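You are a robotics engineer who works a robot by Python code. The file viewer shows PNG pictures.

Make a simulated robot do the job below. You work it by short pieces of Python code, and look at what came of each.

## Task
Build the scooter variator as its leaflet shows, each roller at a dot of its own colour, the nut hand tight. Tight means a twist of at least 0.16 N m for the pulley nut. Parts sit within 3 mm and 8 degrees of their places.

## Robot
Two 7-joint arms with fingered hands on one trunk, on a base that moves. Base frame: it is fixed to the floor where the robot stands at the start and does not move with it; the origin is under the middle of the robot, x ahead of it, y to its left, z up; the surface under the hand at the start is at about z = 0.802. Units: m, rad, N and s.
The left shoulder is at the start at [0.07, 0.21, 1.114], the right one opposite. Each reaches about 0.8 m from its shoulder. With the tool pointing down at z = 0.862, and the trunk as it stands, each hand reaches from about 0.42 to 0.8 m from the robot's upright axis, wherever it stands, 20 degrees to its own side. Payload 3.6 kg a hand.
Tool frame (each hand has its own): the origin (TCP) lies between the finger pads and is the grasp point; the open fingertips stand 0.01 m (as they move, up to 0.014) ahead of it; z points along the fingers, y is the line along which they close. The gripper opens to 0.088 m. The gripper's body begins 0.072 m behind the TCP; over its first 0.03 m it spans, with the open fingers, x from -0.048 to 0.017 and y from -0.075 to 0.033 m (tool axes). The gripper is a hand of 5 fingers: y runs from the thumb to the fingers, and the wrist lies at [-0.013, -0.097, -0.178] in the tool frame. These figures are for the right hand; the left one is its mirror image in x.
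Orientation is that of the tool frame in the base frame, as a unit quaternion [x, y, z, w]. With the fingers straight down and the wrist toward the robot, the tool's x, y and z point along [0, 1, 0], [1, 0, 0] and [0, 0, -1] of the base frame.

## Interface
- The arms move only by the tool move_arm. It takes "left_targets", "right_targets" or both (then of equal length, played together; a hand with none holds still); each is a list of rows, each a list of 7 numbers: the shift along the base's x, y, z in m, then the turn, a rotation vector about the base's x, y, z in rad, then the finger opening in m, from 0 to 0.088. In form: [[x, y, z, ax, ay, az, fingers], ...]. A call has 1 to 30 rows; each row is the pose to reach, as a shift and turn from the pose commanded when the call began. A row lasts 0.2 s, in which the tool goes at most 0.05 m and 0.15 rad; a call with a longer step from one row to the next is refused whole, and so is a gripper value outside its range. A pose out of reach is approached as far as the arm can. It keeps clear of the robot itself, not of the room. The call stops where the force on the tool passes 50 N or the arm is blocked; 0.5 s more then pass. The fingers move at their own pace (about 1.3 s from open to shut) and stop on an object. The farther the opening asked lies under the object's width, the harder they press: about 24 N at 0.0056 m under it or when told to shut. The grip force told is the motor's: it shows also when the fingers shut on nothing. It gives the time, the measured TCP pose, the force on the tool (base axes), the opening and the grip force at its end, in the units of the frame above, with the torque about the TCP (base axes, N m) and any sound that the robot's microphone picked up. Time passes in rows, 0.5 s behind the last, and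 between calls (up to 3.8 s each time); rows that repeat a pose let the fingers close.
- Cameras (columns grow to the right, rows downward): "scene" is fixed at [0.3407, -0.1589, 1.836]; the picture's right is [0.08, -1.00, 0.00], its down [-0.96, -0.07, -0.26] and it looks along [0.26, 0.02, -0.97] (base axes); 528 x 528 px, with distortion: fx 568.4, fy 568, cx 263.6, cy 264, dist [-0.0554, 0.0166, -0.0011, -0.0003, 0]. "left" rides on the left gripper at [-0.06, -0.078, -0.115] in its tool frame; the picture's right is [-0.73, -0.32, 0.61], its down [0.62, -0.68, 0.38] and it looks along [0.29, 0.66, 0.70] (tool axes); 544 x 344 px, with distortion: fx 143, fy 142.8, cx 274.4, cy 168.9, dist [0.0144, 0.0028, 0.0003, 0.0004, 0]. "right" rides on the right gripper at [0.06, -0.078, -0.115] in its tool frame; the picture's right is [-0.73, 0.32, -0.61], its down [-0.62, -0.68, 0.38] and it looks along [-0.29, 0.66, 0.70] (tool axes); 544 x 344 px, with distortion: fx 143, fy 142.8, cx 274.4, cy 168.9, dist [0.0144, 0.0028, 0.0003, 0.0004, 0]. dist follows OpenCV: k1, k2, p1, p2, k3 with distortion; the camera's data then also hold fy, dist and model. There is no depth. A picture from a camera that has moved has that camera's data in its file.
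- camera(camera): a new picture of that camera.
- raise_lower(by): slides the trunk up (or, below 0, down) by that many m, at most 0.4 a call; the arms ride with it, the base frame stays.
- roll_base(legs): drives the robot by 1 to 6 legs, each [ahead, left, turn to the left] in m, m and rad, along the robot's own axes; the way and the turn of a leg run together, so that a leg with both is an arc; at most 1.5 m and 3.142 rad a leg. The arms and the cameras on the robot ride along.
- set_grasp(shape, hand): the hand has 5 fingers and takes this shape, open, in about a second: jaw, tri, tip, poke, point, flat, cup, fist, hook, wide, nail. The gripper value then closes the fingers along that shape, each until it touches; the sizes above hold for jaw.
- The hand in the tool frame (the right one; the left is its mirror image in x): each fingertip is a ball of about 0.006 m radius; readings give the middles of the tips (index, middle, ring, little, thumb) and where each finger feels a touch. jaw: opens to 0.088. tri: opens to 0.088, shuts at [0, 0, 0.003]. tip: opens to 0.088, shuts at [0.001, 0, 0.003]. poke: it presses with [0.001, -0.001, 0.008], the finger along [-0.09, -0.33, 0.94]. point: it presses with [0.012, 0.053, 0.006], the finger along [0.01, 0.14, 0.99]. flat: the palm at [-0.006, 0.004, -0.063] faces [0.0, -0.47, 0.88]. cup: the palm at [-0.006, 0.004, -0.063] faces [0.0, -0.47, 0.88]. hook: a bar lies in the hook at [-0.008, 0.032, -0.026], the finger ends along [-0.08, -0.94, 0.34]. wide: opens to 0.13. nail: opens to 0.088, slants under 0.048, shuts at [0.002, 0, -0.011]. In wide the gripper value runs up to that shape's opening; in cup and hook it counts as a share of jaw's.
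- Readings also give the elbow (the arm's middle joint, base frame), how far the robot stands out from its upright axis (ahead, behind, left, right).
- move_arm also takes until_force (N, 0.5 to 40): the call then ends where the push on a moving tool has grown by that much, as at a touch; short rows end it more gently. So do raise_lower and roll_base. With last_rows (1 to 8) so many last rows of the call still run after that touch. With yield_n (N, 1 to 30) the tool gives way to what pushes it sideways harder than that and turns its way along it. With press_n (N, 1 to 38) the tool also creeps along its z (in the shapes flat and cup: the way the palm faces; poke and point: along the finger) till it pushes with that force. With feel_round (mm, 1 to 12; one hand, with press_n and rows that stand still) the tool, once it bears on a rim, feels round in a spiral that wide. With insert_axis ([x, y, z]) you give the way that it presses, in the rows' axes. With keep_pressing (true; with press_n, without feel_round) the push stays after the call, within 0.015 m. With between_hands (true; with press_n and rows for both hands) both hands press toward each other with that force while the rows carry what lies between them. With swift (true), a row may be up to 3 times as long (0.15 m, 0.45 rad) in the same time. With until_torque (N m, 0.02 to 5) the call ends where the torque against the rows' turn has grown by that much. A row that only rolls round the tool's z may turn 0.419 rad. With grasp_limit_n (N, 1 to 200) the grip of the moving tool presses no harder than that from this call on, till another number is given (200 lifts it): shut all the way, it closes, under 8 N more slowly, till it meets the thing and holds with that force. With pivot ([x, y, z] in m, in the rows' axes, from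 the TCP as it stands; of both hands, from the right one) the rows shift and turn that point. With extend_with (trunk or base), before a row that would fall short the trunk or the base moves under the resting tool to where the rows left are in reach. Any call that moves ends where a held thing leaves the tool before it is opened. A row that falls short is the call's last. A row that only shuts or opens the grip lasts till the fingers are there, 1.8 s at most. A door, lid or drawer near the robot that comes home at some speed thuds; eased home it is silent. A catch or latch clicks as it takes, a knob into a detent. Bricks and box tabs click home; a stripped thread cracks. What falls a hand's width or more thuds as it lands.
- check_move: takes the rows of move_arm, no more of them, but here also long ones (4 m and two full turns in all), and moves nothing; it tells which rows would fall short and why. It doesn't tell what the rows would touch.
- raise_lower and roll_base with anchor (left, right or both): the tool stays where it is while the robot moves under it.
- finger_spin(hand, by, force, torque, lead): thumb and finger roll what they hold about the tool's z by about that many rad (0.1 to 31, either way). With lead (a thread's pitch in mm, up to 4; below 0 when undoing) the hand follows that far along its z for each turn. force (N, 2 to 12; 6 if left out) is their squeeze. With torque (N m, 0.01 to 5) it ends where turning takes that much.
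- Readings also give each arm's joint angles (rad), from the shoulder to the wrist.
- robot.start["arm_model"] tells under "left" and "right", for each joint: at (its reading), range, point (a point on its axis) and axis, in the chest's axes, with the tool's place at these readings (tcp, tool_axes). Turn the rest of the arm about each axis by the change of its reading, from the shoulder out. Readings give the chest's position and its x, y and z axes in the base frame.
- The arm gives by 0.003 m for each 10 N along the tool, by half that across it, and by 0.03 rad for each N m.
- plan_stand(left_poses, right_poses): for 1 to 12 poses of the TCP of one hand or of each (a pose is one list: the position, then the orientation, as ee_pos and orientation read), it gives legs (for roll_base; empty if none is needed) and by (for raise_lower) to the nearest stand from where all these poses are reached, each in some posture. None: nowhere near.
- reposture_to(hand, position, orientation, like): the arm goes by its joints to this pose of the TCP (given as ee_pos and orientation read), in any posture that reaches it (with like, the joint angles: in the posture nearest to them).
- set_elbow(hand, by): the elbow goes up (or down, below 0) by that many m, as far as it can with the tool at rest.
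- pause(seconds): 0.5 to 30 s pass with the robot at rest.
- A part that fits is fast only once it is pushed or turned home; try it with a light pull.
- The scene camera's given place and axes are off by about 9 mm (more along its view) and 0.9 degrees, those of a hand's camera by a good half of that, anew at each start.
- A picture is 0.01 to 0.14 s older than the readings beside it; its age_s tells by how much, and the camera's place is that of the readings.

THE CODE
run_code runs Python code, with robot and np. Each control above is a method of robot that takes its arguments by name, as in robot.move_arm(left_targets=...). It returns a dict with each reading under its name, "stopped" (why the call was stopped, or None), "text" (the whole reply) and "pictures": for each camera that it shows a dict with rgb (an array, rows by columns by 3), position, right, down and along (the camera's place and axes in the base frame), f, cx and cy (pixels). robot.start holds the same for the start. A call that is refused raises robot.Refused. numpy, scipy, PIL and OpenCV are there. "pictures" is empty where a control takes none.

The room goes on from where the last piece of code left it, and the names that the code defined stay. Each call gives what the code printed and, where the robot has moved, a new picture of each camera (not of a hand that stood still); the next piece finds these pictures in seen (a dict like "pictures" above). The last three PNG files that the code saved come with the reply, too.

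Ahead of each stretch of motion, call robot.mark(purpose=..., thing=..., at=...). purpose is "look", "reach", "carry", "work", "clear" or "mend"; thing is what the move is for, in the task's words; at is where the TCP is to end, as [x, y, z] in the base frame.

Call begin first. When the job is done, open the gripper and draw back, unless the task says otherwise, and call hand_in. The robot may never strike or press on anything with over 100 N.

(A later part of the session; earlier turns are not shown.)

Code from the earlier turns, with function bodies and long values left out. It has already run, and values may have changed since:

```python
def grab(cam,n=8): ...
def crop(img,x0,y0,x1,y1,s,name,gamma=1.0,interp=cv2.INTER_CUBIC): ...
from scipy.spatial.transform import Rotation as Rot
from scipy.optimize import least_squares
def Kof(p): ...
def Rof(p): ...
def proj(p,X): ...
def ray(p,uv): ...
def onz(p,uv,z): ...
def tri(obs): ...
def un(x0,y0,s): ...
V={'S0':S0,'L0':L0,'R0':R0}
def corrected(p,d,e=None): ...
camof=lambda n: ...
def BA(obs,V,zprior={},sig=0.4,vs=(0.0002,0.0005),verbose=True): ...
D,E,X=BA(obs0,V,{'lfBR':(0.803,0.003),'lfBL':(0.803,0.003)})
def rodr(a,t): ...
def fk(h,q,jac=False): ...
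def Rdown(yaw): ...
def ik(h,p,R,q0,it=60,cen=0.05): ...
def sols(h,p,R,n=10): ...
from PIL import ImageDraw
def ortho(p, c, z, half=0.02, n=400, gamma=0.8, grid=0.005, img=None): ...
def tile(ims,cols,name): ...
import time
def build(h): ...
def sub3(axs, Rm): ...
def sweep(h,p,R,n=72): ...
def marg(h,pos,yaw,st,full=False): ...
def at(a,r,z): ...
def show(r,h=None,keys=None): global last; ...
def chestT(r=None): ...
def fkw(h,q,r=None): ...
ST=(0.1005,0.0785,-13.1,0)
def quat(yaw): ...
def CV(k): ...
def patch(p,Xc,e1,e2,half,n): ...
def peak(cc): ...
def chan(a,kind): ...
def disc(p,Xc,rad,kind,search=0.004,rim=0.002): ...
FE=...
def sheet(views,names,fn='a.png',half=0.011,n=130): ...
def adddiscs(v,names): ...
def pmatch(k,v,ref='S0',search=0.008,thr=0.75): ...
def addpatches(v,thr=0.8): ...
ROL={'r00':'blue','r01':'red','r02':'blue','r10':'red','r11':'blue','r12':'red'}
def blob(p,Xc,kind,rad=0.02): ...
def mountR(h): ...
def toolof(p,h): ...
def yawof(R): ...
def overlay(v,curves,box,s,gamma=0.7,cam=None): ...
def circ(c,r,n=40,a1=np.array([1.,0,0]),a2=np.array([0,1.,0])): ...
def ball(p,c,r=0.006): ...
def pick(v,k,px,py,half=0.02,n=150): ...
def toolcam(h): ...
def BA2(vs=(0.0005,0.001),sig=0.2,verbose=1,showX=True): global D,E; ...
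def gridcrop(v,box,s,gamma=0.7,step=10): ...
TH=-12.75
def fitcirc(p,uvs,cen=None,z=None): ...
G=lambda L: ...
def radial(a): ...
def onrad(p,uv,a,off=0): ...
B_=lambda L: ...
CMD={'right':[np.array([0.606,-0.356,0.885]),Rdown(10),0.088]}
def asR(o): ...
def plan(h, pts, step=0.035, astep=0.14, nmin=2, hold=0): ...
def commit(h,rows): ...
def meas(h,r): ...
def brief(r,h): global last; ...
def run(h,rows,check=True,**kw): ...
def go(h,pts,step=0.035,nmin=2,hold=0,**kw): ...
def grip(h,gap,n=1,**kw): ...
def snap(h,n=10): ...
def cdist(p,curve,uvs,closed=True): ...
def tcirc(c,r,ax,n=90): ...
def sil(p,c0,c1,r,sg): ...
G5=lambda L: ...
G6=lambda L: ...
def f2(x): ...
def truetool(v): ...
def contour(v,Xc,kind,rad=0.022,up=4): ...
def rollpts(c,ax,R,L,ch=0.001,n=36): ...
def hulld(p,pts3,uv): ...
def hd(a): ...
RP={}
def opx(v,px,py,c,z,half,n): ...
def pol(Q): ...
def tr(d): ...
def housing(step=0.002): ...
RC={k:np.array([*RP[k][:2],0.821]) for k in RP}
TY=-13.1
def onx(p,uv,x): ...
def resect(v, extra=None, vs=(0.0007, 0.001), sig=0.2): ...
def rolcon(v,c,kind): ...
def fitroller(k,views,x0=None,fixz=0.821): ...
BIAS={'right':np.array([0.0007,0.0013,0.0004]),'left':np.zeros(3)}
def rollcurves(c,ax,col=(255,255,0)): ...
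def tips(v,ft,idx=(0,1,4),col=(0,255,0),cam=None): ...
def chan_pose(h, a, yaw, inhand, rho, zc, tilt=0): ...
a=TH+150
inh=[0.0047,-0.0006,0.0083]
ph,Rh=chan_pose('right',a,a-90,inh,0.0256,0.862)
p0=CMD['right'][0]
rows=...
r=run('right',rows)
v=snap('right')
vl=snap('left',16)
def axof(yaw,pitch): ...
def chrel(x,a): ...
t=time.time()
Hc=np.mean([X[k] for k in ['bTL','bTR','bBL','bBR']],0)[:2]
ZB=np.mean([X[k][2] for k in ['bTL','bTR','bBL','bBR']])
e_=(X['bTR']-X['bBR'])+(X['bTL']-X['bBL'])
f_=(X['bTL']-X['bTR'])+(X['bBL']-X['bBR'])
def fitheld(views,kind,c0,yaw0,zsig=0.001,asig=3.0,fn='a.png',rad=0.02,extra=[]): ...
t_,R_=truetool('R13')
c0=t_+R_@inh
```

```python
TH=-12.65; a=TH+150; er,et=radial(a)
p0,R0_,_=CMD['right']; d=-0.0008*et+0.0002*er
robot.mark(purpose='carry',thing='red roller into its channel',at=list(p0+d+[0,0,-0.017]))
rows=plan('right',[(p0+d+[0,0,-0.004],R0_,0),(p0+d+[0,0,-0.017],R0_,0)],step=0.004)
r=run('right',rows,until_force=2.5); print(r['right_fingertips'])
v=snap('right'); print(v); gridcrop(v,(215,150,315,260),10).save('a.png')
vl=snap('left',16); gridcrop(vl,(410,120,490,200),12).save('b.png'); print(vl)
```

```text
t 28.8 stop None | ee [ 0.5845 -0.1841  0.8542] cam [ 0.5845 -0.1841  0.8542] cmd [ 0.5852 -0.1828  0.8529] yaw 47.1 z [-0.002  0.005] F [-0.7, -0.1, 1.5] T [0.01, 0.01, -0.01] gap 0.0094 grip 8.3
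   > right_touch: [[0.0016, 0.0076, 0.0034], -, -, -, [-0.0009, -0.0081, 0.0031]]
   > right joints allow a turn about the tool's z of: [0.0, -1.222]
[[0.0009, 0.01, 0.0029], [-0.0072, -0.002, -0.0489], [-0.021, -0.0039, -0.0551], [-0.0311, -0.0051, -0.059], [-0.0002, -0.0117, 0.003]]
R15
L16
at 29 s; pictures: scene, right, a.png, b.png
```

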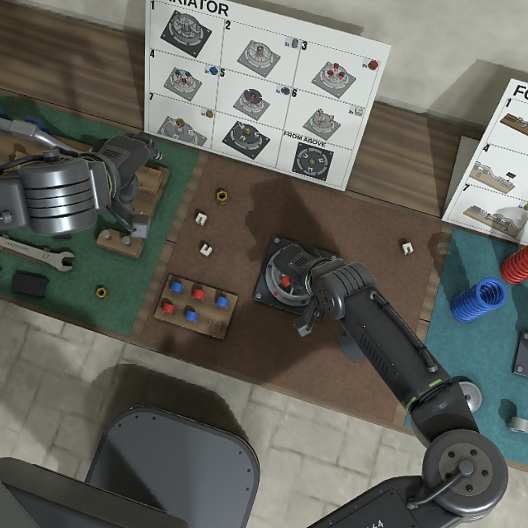

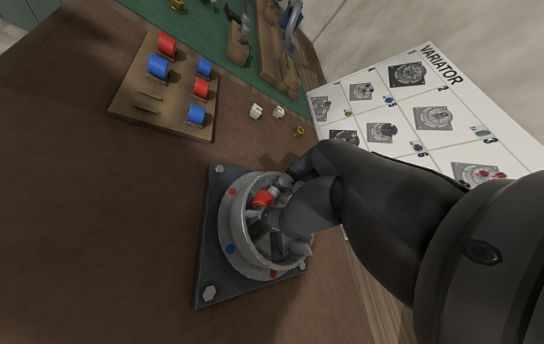

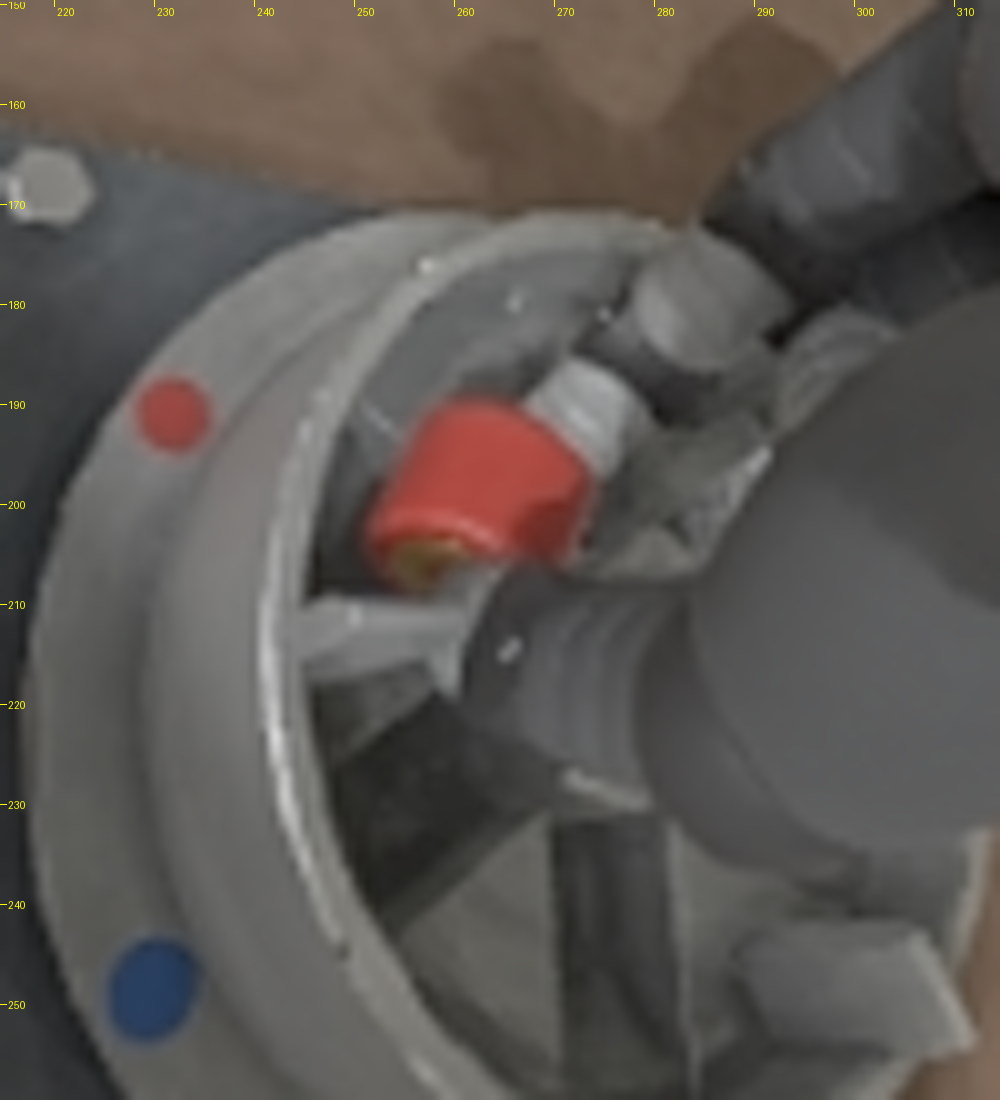

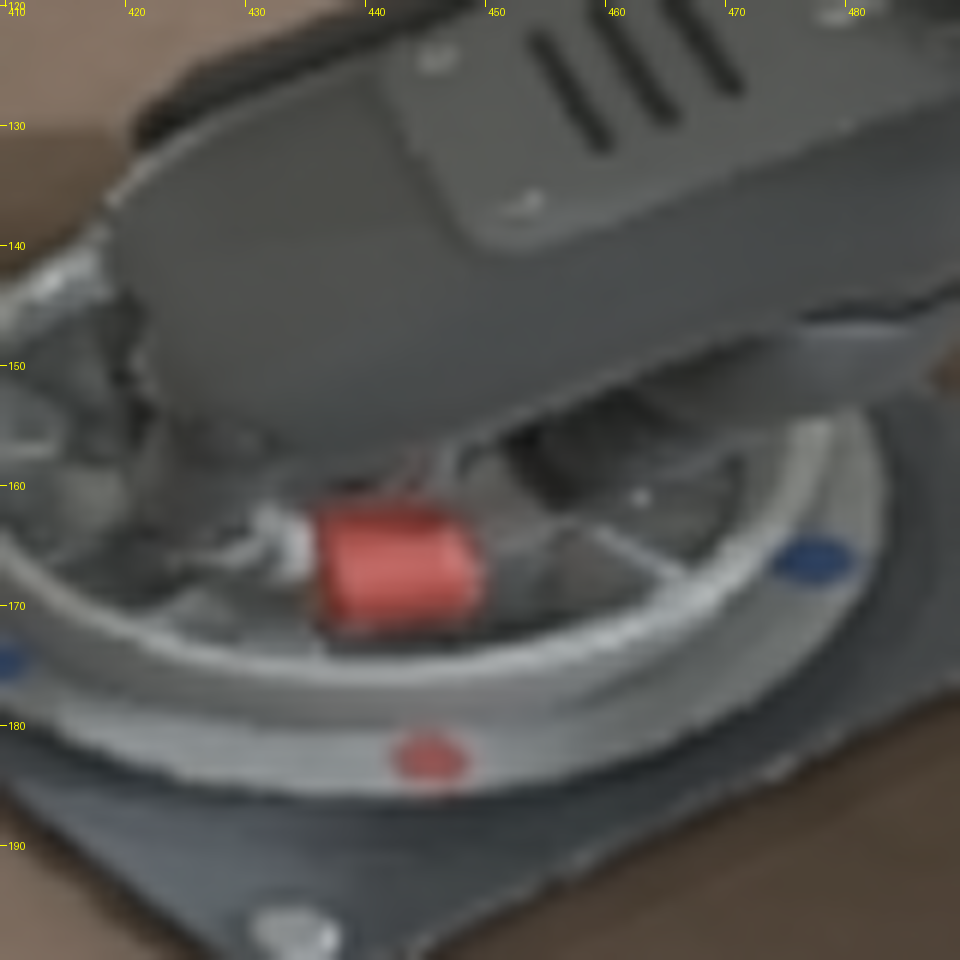

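```python
adddiscs('R15','bTR bBL bBR dF dFL'); addpatches('R15'); adddiscs('L16','bTL bBL bBR dF dFL dL'); addpatches('L16')
print(resect('R15'),resect('L16')); print('true-cmd',truetool('R15')[0]-CMD['right'][0])
t_,R_=truetool('R15'); c0=t_+R_@inh; print('pred',chrel(np.r_[c0,yawof(R_),0],a))
for vs_ in (['R15'],['L16'],['R15','L16']):
    x,m=fitheld(vs_,'red',c0,a-90,fn='a.png' if len(vs_)==2 else None,extra=housing()); print(vs_,chrel(x,a),m,R_.T@(x[:3]-t_),x[5:])
tile([crop(V[k]['f32'],245,183,285,223,14,None,0.7) for k in ['R11','R12','R13','R15']],2,'b.png')
```

```text
(14, array([ 0.5,  0.2, -0.8,  0.5, -0.7, -0.8]), np.float64(0.09)) (21, array([ 0.1,  0.1, -0.6, -0.1,  0.4,  0.5]), np.float64(0.05))
true-cmd [0.0012 0.0004 0.0006]
pred rho 24.8 tau -0.61 z 0.8453 dyaw -0.1 pitch 0.0
['R15'] rho 24.1 tau -1.56 z 0.8453 dyaw -2.1 pitch -0.7 0.12 [0.004  0.0004 0.0083] [-0.346]
['L16'] rho 24.7 tau 1.29 z 0.8453 dyaw -9.1 pitch -5.6 0.17 [ 0.0046 -0.0025  0.0083] [-0.0676]
['R15', 'L16'] rho 25.6 tau 0.42 z 0.8484 dyaw -6.3 pitch -6.7 0.11 [ 0.0055 -0.0016  0.0051] [-0.7143 -0.0884]
at 29 s; pictures: a.png, b.png
```

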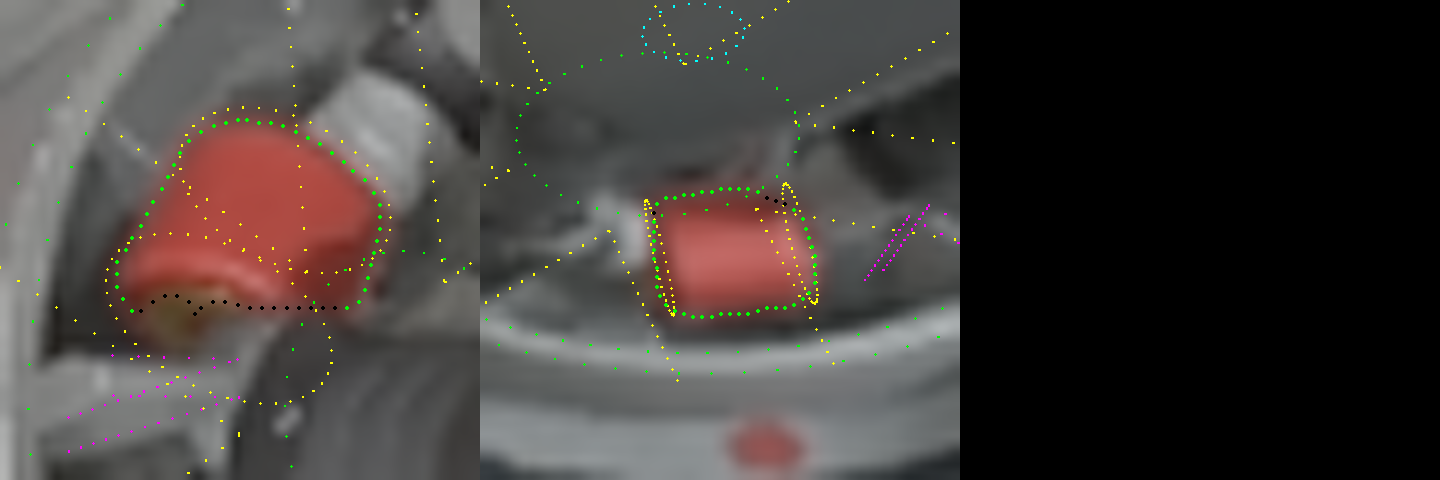

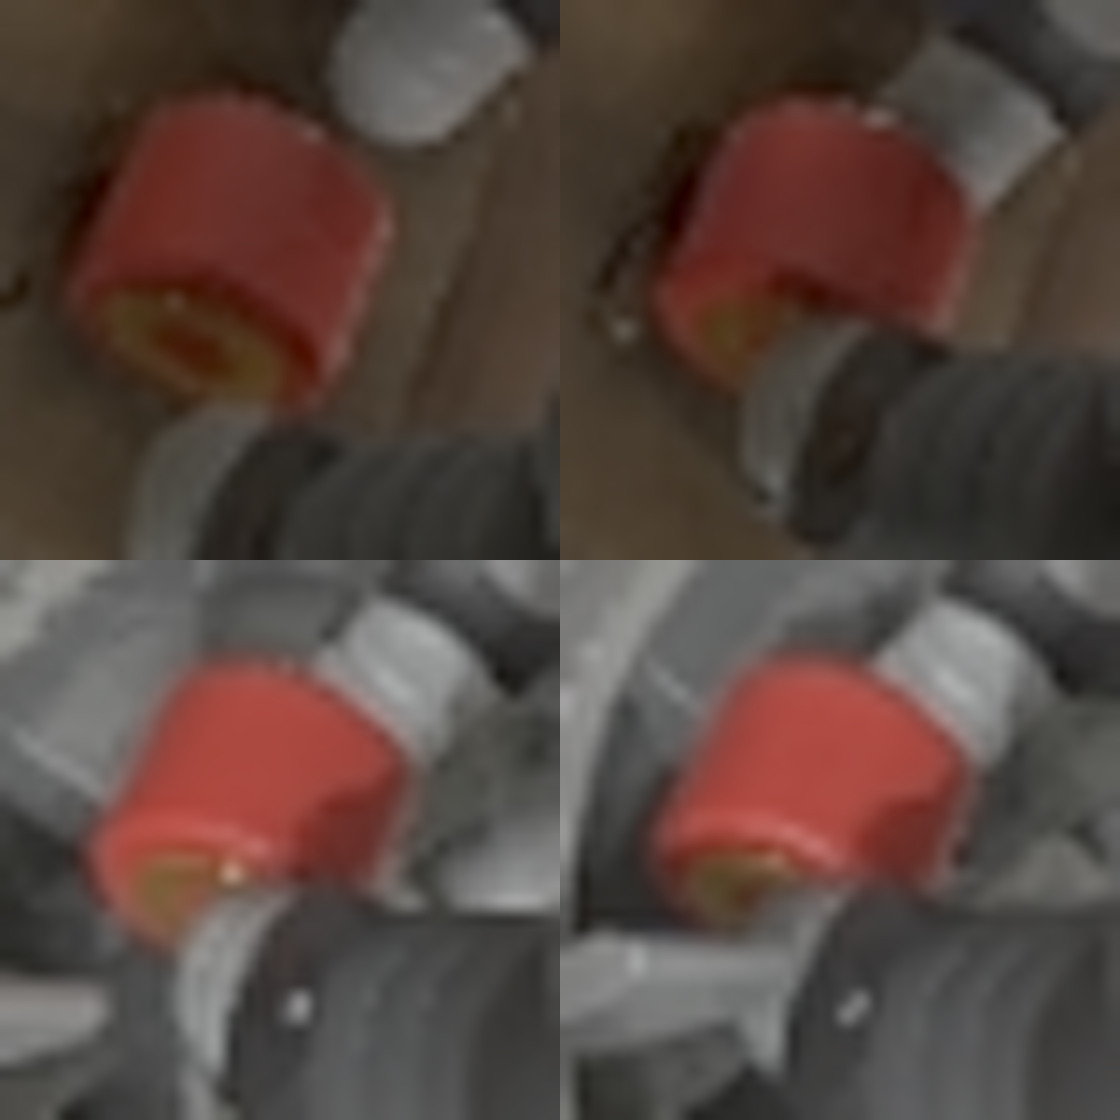

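```python
robot.mark(purpose='clear',thing='red roller',at=list(CMD['right'][0]+[0,0,0.04]))
p0,R0_,_=CMD['right']; CMD['right'][2]=0.017
rest=plan('right',[(p0+[0,0,0.018],R0_,0.017),(p0+[-0.006,0.012,0.04],42,0.022)],step=0.02)
r=run('right',np.r_[[[0,0,0,0,0,0,0.017]],rest])
v=snap('right'); print(v); gridcrop(v,(205,160,305,270),9).save('a.png')
vl=snap('left',12); gridcrop(vl,(400,115,500,205),10).save('b.png'); print(vl)
```

```text
t 30.8 stop None | ee [ 0.5788 -0.17    0.8928] cam [ 0.5788 -0.17    0.8928] cmd [ 0.5792 -0.1708  0.8929] yaw 42.1 z [-0.001  0.003] F [-0.1, -0.8, 0.3] T [0.0, -0.02, 0.01] gap 0.0191 grip 0.0
   > right joints allow a turn about the tool's z of: [0.0, -1.396]
R17
L18
at 31 s; pictures: scene, right, a.png, b.png
```

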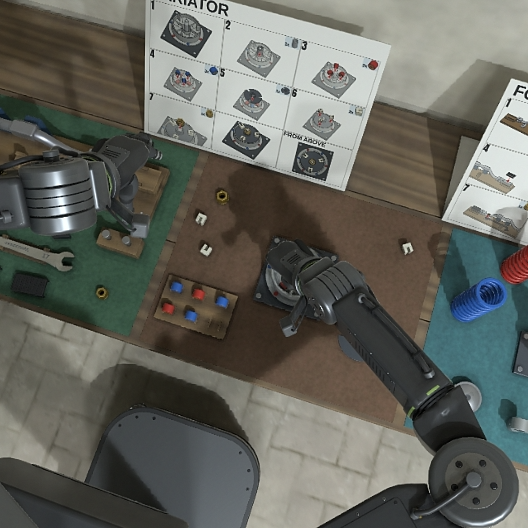

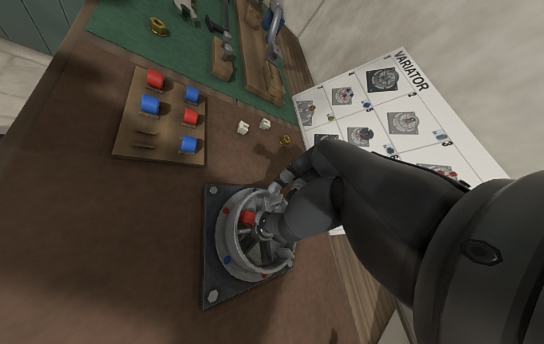

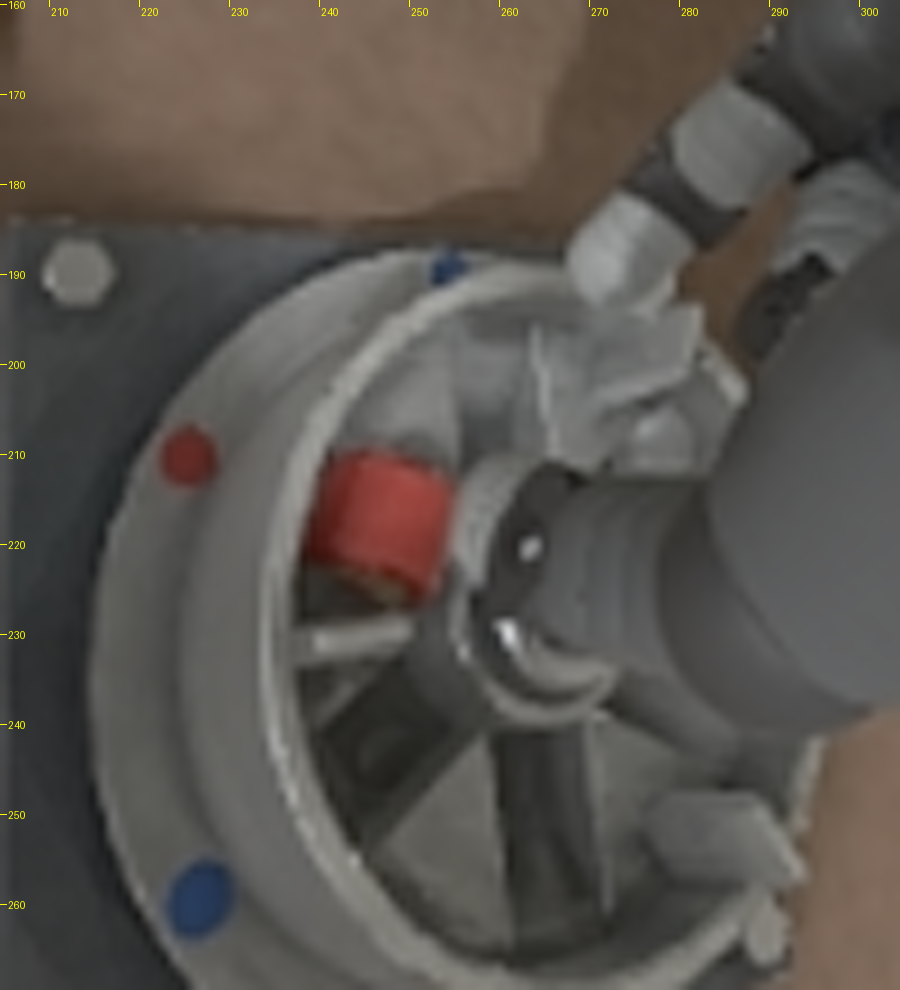

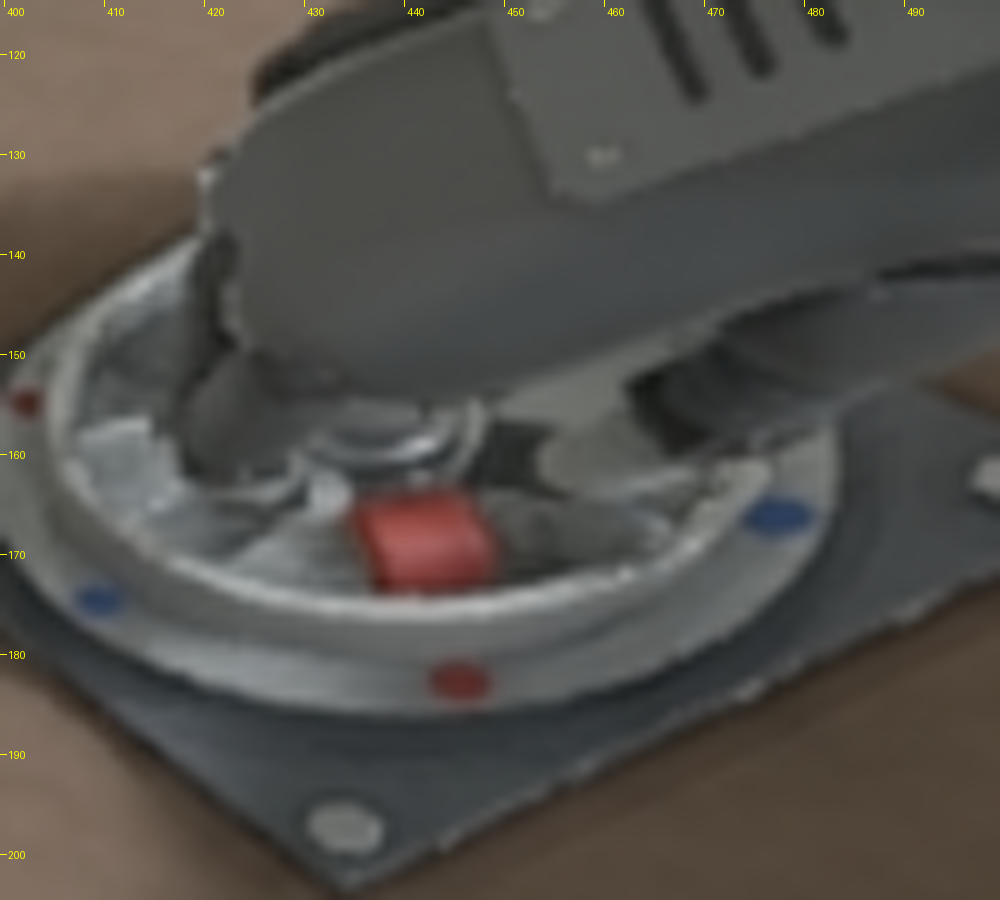

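```python
adddiscs('R17','bBL bBR dF dFL'); addpatches('R17'); adddiscs('L18','bTL bBL bBR dF dFL dL'); addpatches('L18')
print(resect('R17'),resect('L18')); print('true-cmd',truetool('R17')[0]-CMD['right'][0])
for z0 in (0.835,0.838):
    x,m=fitheld(['R17','L18'],'red',np.r_[Hc,z0]+0.0265*er,a-90,zsig=0.004,extra=housing()); print(chrel(x,a),m,x[5:])
def margR(h,p,R,st=None):
    st=st or ST
    Rb=Rot.from_euler('z',st[2],degrees=True).as_matrix(); c=np.array([st[0],st[1],1.1155+st[3]])
    o=sweep(h,Rb.T@(np.array(p)-c),Rb.T@R,144)
    if o is None: return -1,None
    Q,mg,EL=o; fam=(Q[:,0]>0.3)&(Q[:,2]<0)&(Q[:,5]<0)
    if not fam.any(): return -1,None
    i=np.argmax(np.where(fam,mg,-9)); return round(float(mg[i]),2),Q[i].round(2)
for h,aa,yw in [('right',TH+270,TH),('right',TH+210,TH-60),('right',TH+330,TH+60),('left',TH+30,TH-60),('left',TH+90,TH),('left',TH+210,TH-60)]:
    print(h,round(aa),[(tl,margR(h,*chan_pose(h,aa,yw,[0,0,0.008],0.021,0.844,tl))[0]) for tl in (0,6,12)])
```

```text
(12, array([ 0.5,  0.8, -0.1,  0.3, -1.4,  0.8]), np.float64(0.11)) (21, array([ 0. ,  0.2, -0.3, -0.1,  0.5,  0.7]), np.float64(0.06))
true-cmd [0.0004 0.0011 0.001 ]
rho 27.3 tau 0.78 z 0.8394 dyaw 2.1 pitch -7.3 0.11 [-0.5855 -0.1728]
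rho 27.3 tau 0.78 z 0.8394 dyaw 2.1 pitch -7.3 0.11 [-0.5858 -0.173 ]
right 257 [(0, 0.46), (6, 0.39), (12, 0.33)]
right 197 [(0, 0.13), (6, 0.11), (12, 0.07)]
right 317 [(0, 0.69), (6, 0.73), (12, 0.76)]
left 17 [(0, 0.42), (6, 0.43), (12, 0.42)]
left 77 [(0, 0.25), (6, 0.18), (12, 0.11)]
left 197 [(0, 0.42), (6, 0.42), (12, 0.42)]
at 31 s; pictures: a.png
```

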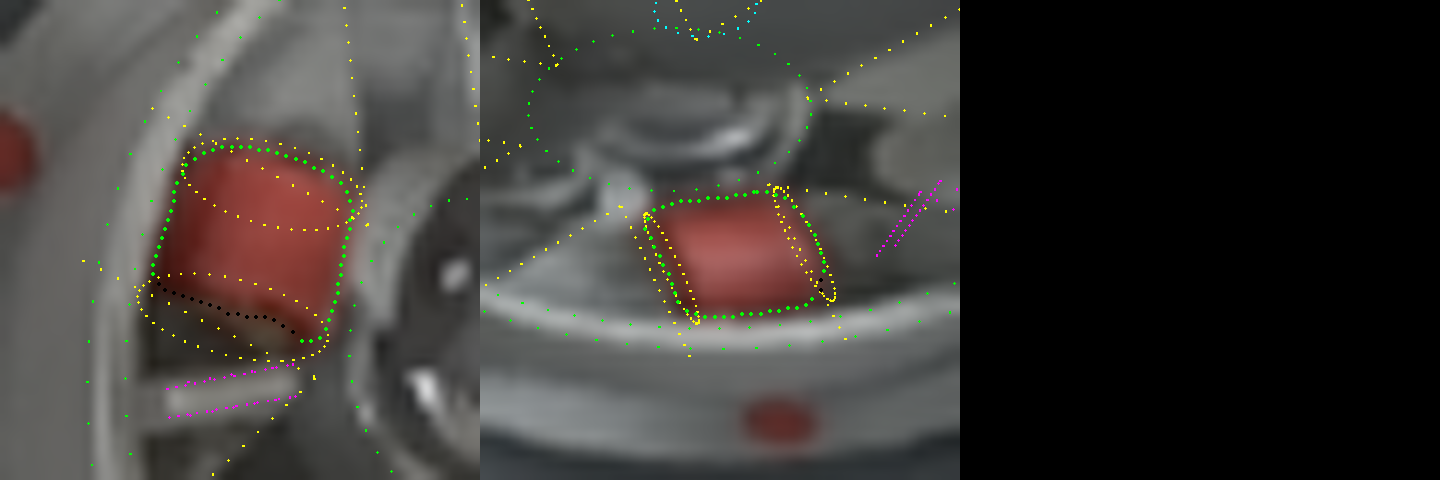

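```python
def oncyl(p,uv,r,near=True):
    d=ray(p,uv)[0]; o=p['position'][:2]-Hc; A=d[:2]@d[:2]; B=2*o@d[:2]; Cq=o@o-r*r; t=(-B+(-1 if near else 1)*np.sqrt(B*B-4*A*Cq))/(2*A); return pol(p['position']+t*d)
u3=un(0,0,7)
print('floor at hub',[oncyl(CV('R3'),u3(*q),0.0156) for q in [(930,624),(990,616),(615,478),(680,560)]])
print('wall foot 197',[onrad(CV('R3'),u3(*q),TH+210,-0.0083) for q in [(610,470),(540,490),(470,515)]])
print('wall foot 257',[onrad(CV('R3'),u3(*q),TH+270,0.0083) for q in [(1022,605),(1060,640)]])
print('wall foot 17',[onrad(CV('R3'),u3(*q),TH+30,0.0083) for q in [(1015,345),(1035,305),(1068,260)]])
def ring(c,ax,sg,r):
    ax=np.array(ax); a1=np.cross(ax,[0,0,1.]); a1/=np.linalg.norm(a1); return circ(c+sg*ax*0.0075,r,30,a1,np.cross(ax,a1))
ims=[]
for v,box in (('R17',(230,200,266,236)),('L18',(423,150,459,186))):
    for rho,z in ((0.0258,0.835),(0.0265,0.837),(0.0273,0.8394)):
        c=np.r_[Hc,z]+rho*er; ims.append(overlay(v,rollcurves(c,hd(a-90))+[(ring(c,hd(a-90),-1,0.0065),(0,255,255))],box,14,0.55))
tile(ims,3,'a.png')
```

```text
code42:3: RuntimeWarning: invalid value encountered in sqrt
  d=ray(p,uv)[0]; o=p['position'][:2]-Hc; A=d[:2]@d[:2]; B=2*o@d[:2]; Cq=o@o-r*r; t=(-B+(-1 if near else 1)*np.sqrt(B*B-4*A*Cq))/(2*A); return pol(p['position']+t*d)
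floor at hub [array([  0.0156, 255.1555,   0.8262]), array([  0.0156, 275.6584,   0.8267]), array([nan, nan, nan]), array([  0.0156, 185.9877,   0.8219])]
wall foot 197 [array([0.0138, 0.8265]), array([0.0198, 0.8265]), array([0.0255, 0.8261])]
wall foot 257 [array([0.0138, 0.8273]), array([0.021 , 0.8303])]
wall foot 17 [array([0.0352, 0.8269]), array([0.0385, 0.8312]), array([0.0441, 0.8356])]
at 31 s; pictures: a.png
```

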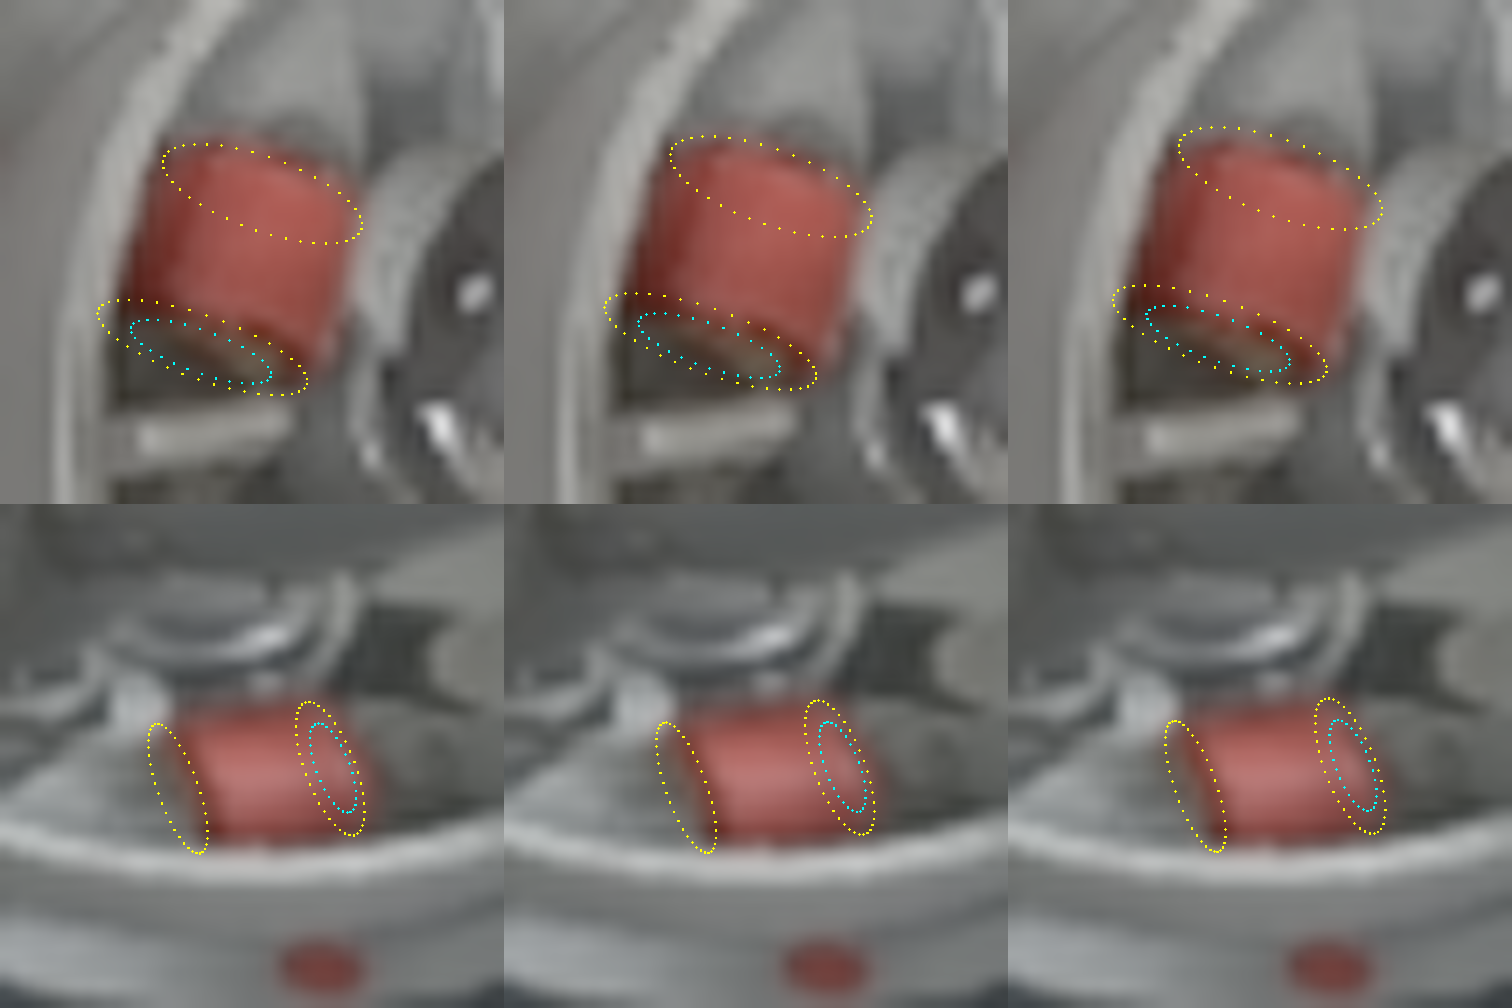

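```python
def refit(k,views):
    cons={}
    for v in views:
        try: c=contour(v,RC[k],ROL[k],rad=0.019)
        except Exception: c=None
        if c is not None and len(c)>15: cons[v]=c
    cm={v:CV(v) for v in cons}
    f=lambda x:np.concatenate([hulld(cm[v],rollpts(x[:3],hd(x[3]),0.01,0.015,ch=0.0012),cons[v])-x[4] for v in cons])
    so=least_squares(f,np.r_[RC[k],TY,-0.2],x_scale=[1e-3]*3+[3,1],loss='cauchy',f_scale=0.3); return so.x,np.median(np.abs(so.fun)).round(2),len(cons)
for k in ['r00','r01','r02','r10','r11']:
    o=refit(k,['S0','L1','L6','R5','R7','R8','R9','R13','R15','R17']+([] if k=='r02' else ['R11','R12','L10'])); print(k,RC[k],o); RC[k]=o[0][:3]; RP[k]=o[0]
```

```text
r00 [0.5586 0.02   0.821 ] (array([  0.5586,   0.0205,   0.8211, -12.6272,  -0.0039]), np.float64(0.22), 13)
r01 [ 0.5494 -0.0214  0.821 ] (array([  0.5492,  -0.0209,   0.8205, -12.7589,   0.1035]), np.float64(0.29), 13)
r02 [ 0.5392 -0.0655  0.821 ] (array([  0.5392,  -0.0653,   0.821 , -12.937 ,  -0.0484]), np.float64(0.2), 10)
r10 [0.518  0.0303 0.821 ] (array([  0.5178,   0.0308,   0.8211, -12.8636,   0.1725]), np.float64(0.28), 10)
r11 [ 0.5079 -0.0123  0.821 ] (array([  0.5079,  -0.0118,   0.821 , -10.9983,   0.03  ]), np.float64(0.27), 11)
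at 31 s; pictures: none, as the robot has not moved
```

```python
TY=-12.8; BIAS['right']=np.array([0.0007,0.0010,0.0005])
def grasp_pose(h,k,ox,oz):
    # roller centre ox along tool x from the fingertips and oz below them
    c=np.r_[RC[k][:2],0.821]; return c-(ox+0.0001)*hd(TY+90)+[0,0,oz+0.003]+0.0005*hd(TY)-BIAS[h]
tg=grasp_pose('right','r01',-0.0048,0.0050)
robot.mark(purpose='reach',thing='red roller',at=list(tg))
rows=plan('right',[(np.array([0.562,-0.08,0.89]),8,0.025),(tg+[0,-0.004,0.034],TY,0.025),(tg+[0,0,0.014],TY,0.025),(tg,TY,0.024)],step=0.03,hold=1); print(len(rows))
r=run('right',rows); print(r['right_fingertips'],r['right_joint angles'])
v=snap('right'); print(v); addpatches(v); print(resect(v),truetool(v)[0]-CMD['right'][0])
t_,R_=truetool(v); print('roller in tool',R_.T@(np.r_[RC['r01'][:2],0.821]-t_))
overlay(v,tips(v,r['right_fingertips'],(0,4))+sum([rollcurves(np.r_[RC[k][:2],0.821],hd(TY)) for k in ['r01','r00','r11','r10']],[]),(205,150,305,250),10,0.55).save('a.png')
```

```text
13
t 33.7 stop None | ee [ 0.55   -0.0182  0.8291] cam [ 0.55   -0.0182  0.8291] cmd [ 0.5501 -0.0175  0.8285] yaw -12.8 z [-0.002  0.003] F [-0.9, 0.4, -0.1] T [0.01, -0.02, -0.03] gap 0.0219 grip 0.0
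   > right joints allow a turn about the tool's z of: [1.745, -1.222]
[[0.0, 0.0186, 0.0034], [-0.0074, -0.0036, -0.04], [-0.0213, -0.0065, -0.0459], [-0.0297, -0.0065, -0.0522], [-0.0001, -0.0187, 0.0036]] [1.747, 0.241, -2.117, 2.002, 0.841, -1.237, 2.018]
R19
(10, array([-0.5, -0.8, -0.4,  0.1,  0.4, -0.7]), np.float64(0.03)) [0.0006 0.0013 0.    ]
roller in tool [-0.005  -0.0003  0.0075]
at 34 s; pictures: scene, right, a.png
```

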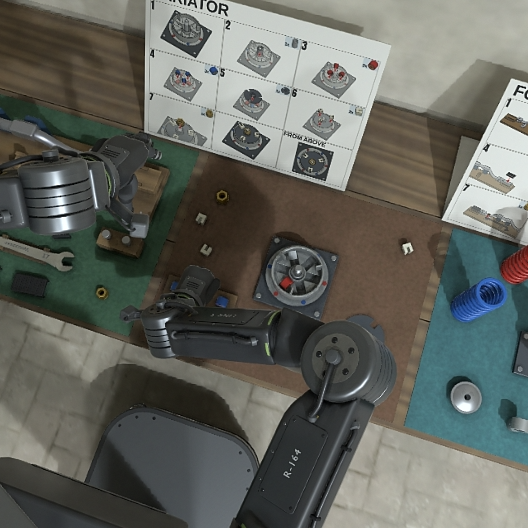

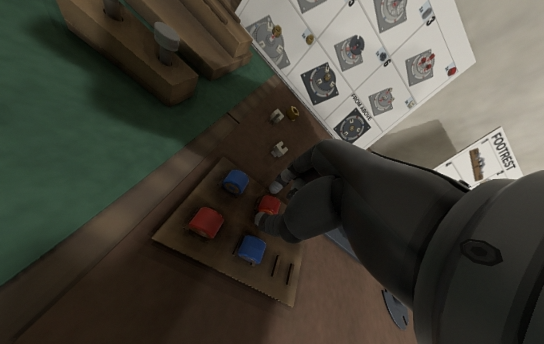

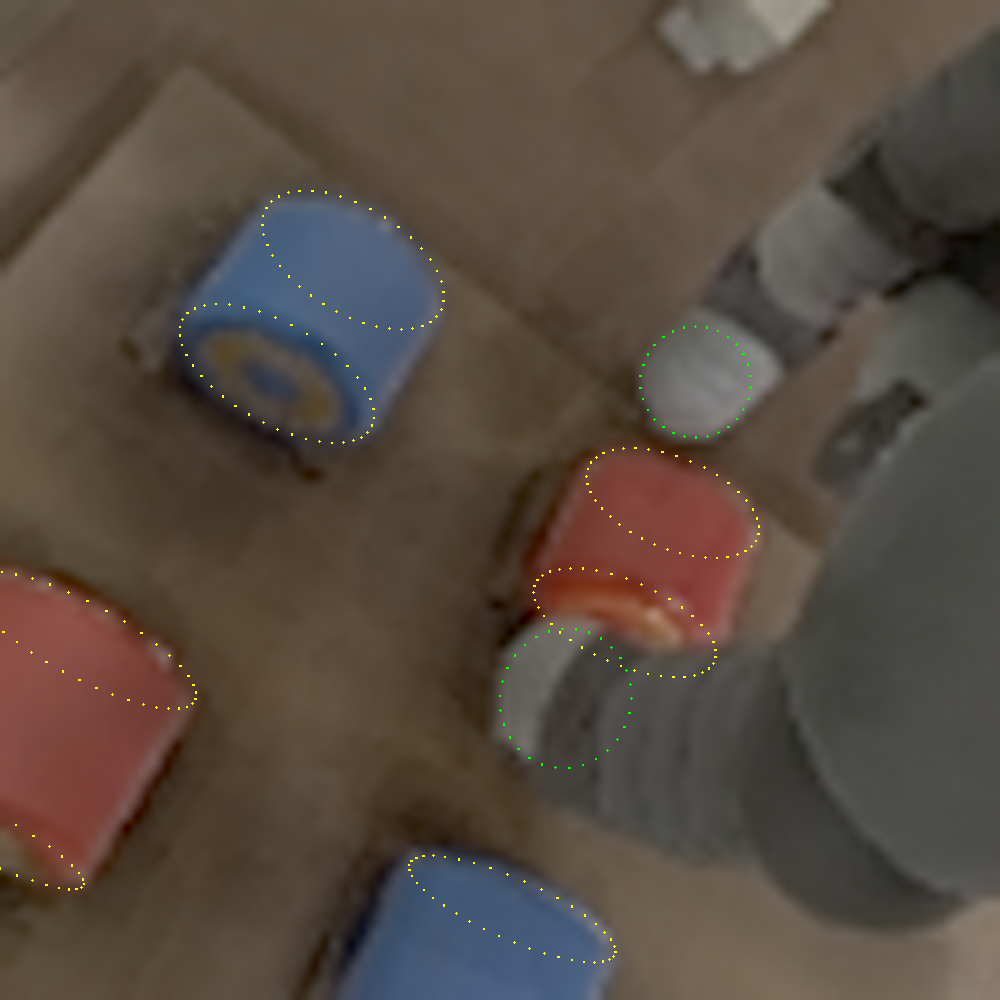

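```python
r=grip('right',0.0,grasp_limit_n=7); print(r['right_fingertips']); vg=snap('right',6)
if 0.006<r['right_finger_gap']<0.014:
    a=TH+270; er,et=radial(a); inh=[-0.005,-0.0005,0.0075]
    ph,Rh=chan_pose('right',a,TH,inh,0.026,0.861,4)
    robot.mark(purpose='carry',thing='red roller',at=list(ph+[0,0,-0.018]))
    p0=CMD['right'][0]
    rows=plan('right',[(p0+[0,0,0.02],TY,0),(p0+[0.008,-0.05,0.064],TY,0),(np.array([0.578,-0.17,0.904]),TH,0),(ph+[-0.003,0,0.022],Rh,0),(ph,Rh,0)],step=0.035,hold=1); print(len(rows))
    r=run('right',rows); print(r['right_fingertips'],r['right_joint angles'])
    v=snap('right'); vl=snap('left',12); print(v,vl)
    tile([gridcrop(v,(225,160,305,240),9),gridcrop(vl,(400,110,490,190),9)],2,'a.png')
    tile([crop(V[k]['f32'],250,183,290,223,12,None,0.7) for k in ['R19',vg,v]],3,'b.png')
    sheet([v,vl],list(FE),'c.png')
```

```text
t 35.1 stop None | ee [ 0.5502 -0.0183  0.8291] cam [ 0.5502 -0.0183  0.8291] cmd [ 0.5501 -0.0175  0.8285] yaw -12.8 z [-0.002  0.006] F [-0.2, -0.9, 0.3] T [0.03, 0.01, 0.01] gap 0.0098 grip 7.4
   > right_mean force: [0.1, -0.03, 0.15]
   > right_touch: [[0.0012, 0.0056, 0.0033], -, -, -, [-0.0005, -0.0091, 0.0018]]
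   > right joints allow a turn about the tool's z of: [1.745, -1.222]
[[0.0013, 0.0104, 0.0025], [-0.0067, -0.0026, -0.0447], [-0.0198, -0.0059, -0.0512], [-0.03, -0.0073, -0.0558], [-0.0003, -0.0133, 0.0017]]
10
t 37.7 stop None | ee [ 0.5948 -0.2186  0.868 ] cam [ 0.5948 -0.2186  0.868 ] cmd [ 0.5956 -0.218   0.8676] yaw -12.6 z [-0.016 -0.066] F [-0.4, 0.8, 0.3] T [-0.02, 0.02, 0.01] gap 0.0098 grip 7.0
   > right_touch: [[0.0012, 0.0066, 0.0025], -, -, -, [-0.0006, -0.0094, 0.0023]]
   > right joints allow a turn about the tool's z of: [1.571, -0.698]
[[0.0013, 0.0104, 0.0025], [-0.0067, -0.0022, -0.0484], [-0.0211, -0.0049, -0.0541], [-0.0305, -0.0049, -0.0576], [-0.0003, -0.0133, 0.0017]] [1.88, 0.745, -2.192, 1.937, 0.908, -0.981, 1.456]
R21 L22
at 38 s; pictures: scene, right, a.png, b.png, c.png
```

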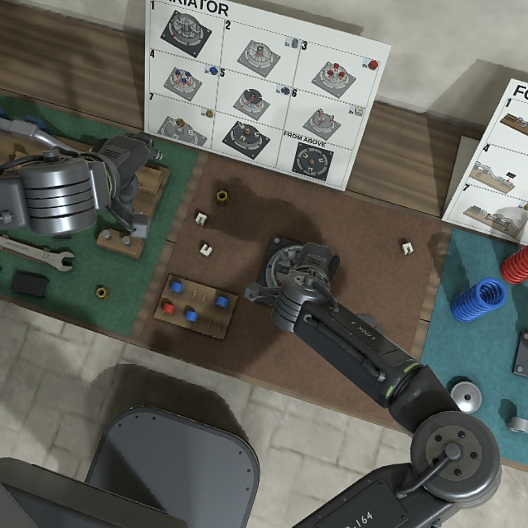

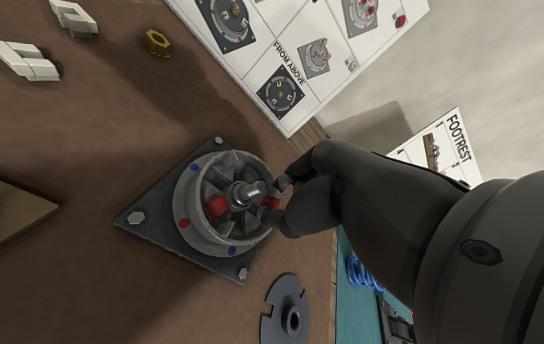

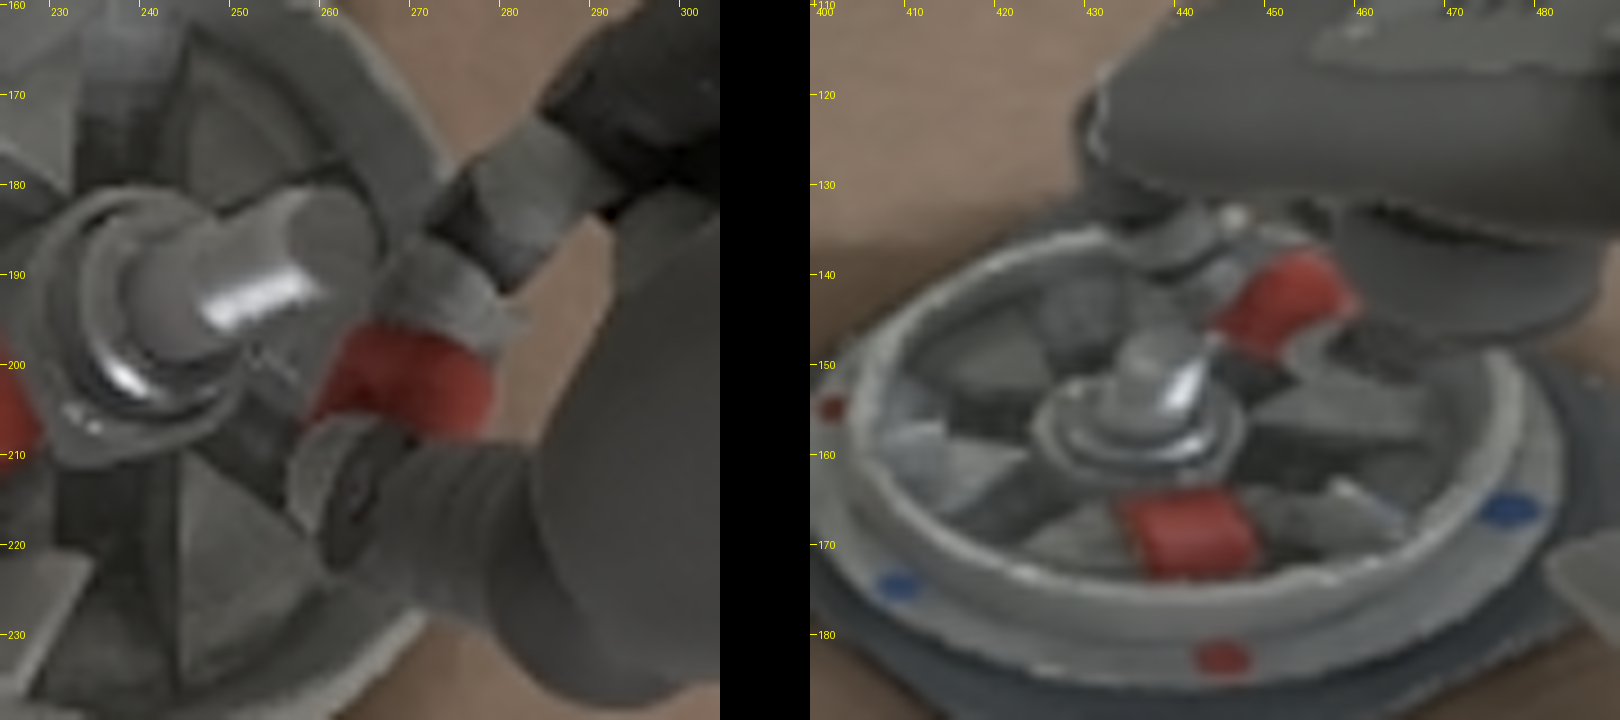

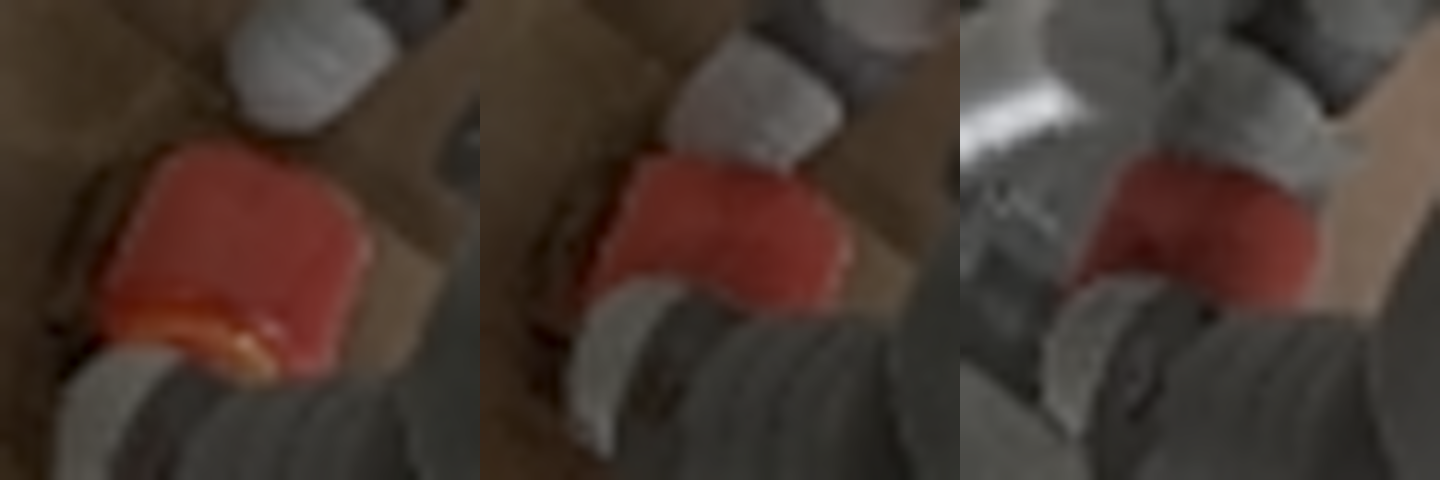

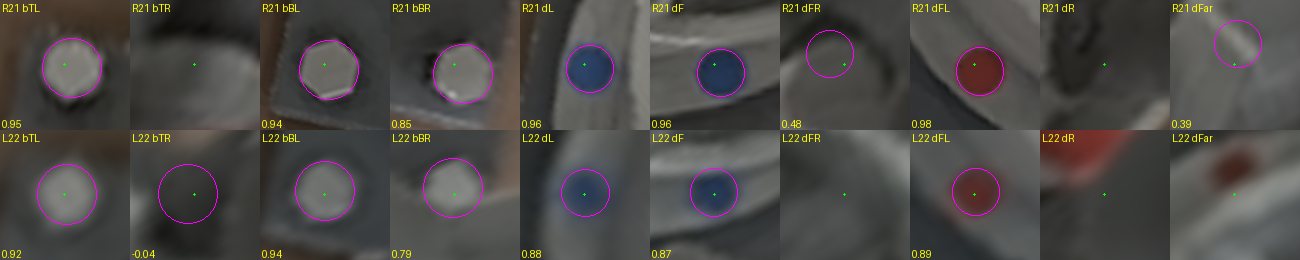

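```python
adddiscs(v,'bTL bBL bBR dL dF dFL'); addpatches(v); adddiscs(vl,'bTL bBL dL dF dFL'); addpatches(vl)
print(resect(v),resect(vl),'true-cmd',truetool(v)[0]-CMD['right'][0])
inh=[-0.005,-0.0015,0.0075]
t_,R_=truetool(v); c0=t_+R_@inh; print('pred',chrel(np.r_[c0,yawof(R_),np.degrees(R_[2,1])],a))
for vs_ in ([v],[vl],[v,vl]):
    x,m=fitheld(vs_,'red',c0,TH,zsig=0.0003,rad=0.016,fn='a.png' if len(vs_)==2 else None); print(vs_,chrel(x,a),m,R_.T@(x[:3]-t_),x[5:])
a1_=TH+150; x,m=fitheld([v,'R17'],'red',np.r_[Hc,0.8365]+0.026*radial(a1_)[0],a1_-90,zsig=0.002,asig=1,rad=0.016,fn='b.png'); print('first',chrel(x,a1_),m)
```

```text
(10, array([ 1.2,  0.7, -0.8,  0.4,  0.2,  2.2]), np.float64(0.1)) (20, array([-0.6,  0.6,  1.9,  0.3, -0.3,  0.1]), np.float64(0.05)) true-cmd [-0.0004  0.0012  0.0007]
pred rho 26.0 tau -2.14 z 0.8612 dyaw 0.2 pitch -0.1
['R21'] rho 26.6 tau -1.25 z 0.8612 dyaw 9.6 pitch 10.9 0.18 [-0.0056 -0.0006  0.0075] [0.7301]
['L22'] rho 26.1 tau -2.03 z 0.8612 dyaw 10.2 pitch -0.3 0.09 [-0.0051 -0.0014  0.0075] [-0.1248]
['R21', 'L22'] rho 26.4 tau -1.97 z 0.8612 dyaw 9.0 pitch 1.7 0.21 [-0.0053 -0.0013  0.0075] [ 0.6667 -0.0905]
first rho 26.5 tau -0.13 z 0.8377 dyaw 1.8 pitch -0.4 0.2
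at 38 s; pictures: a.png, b.png
```

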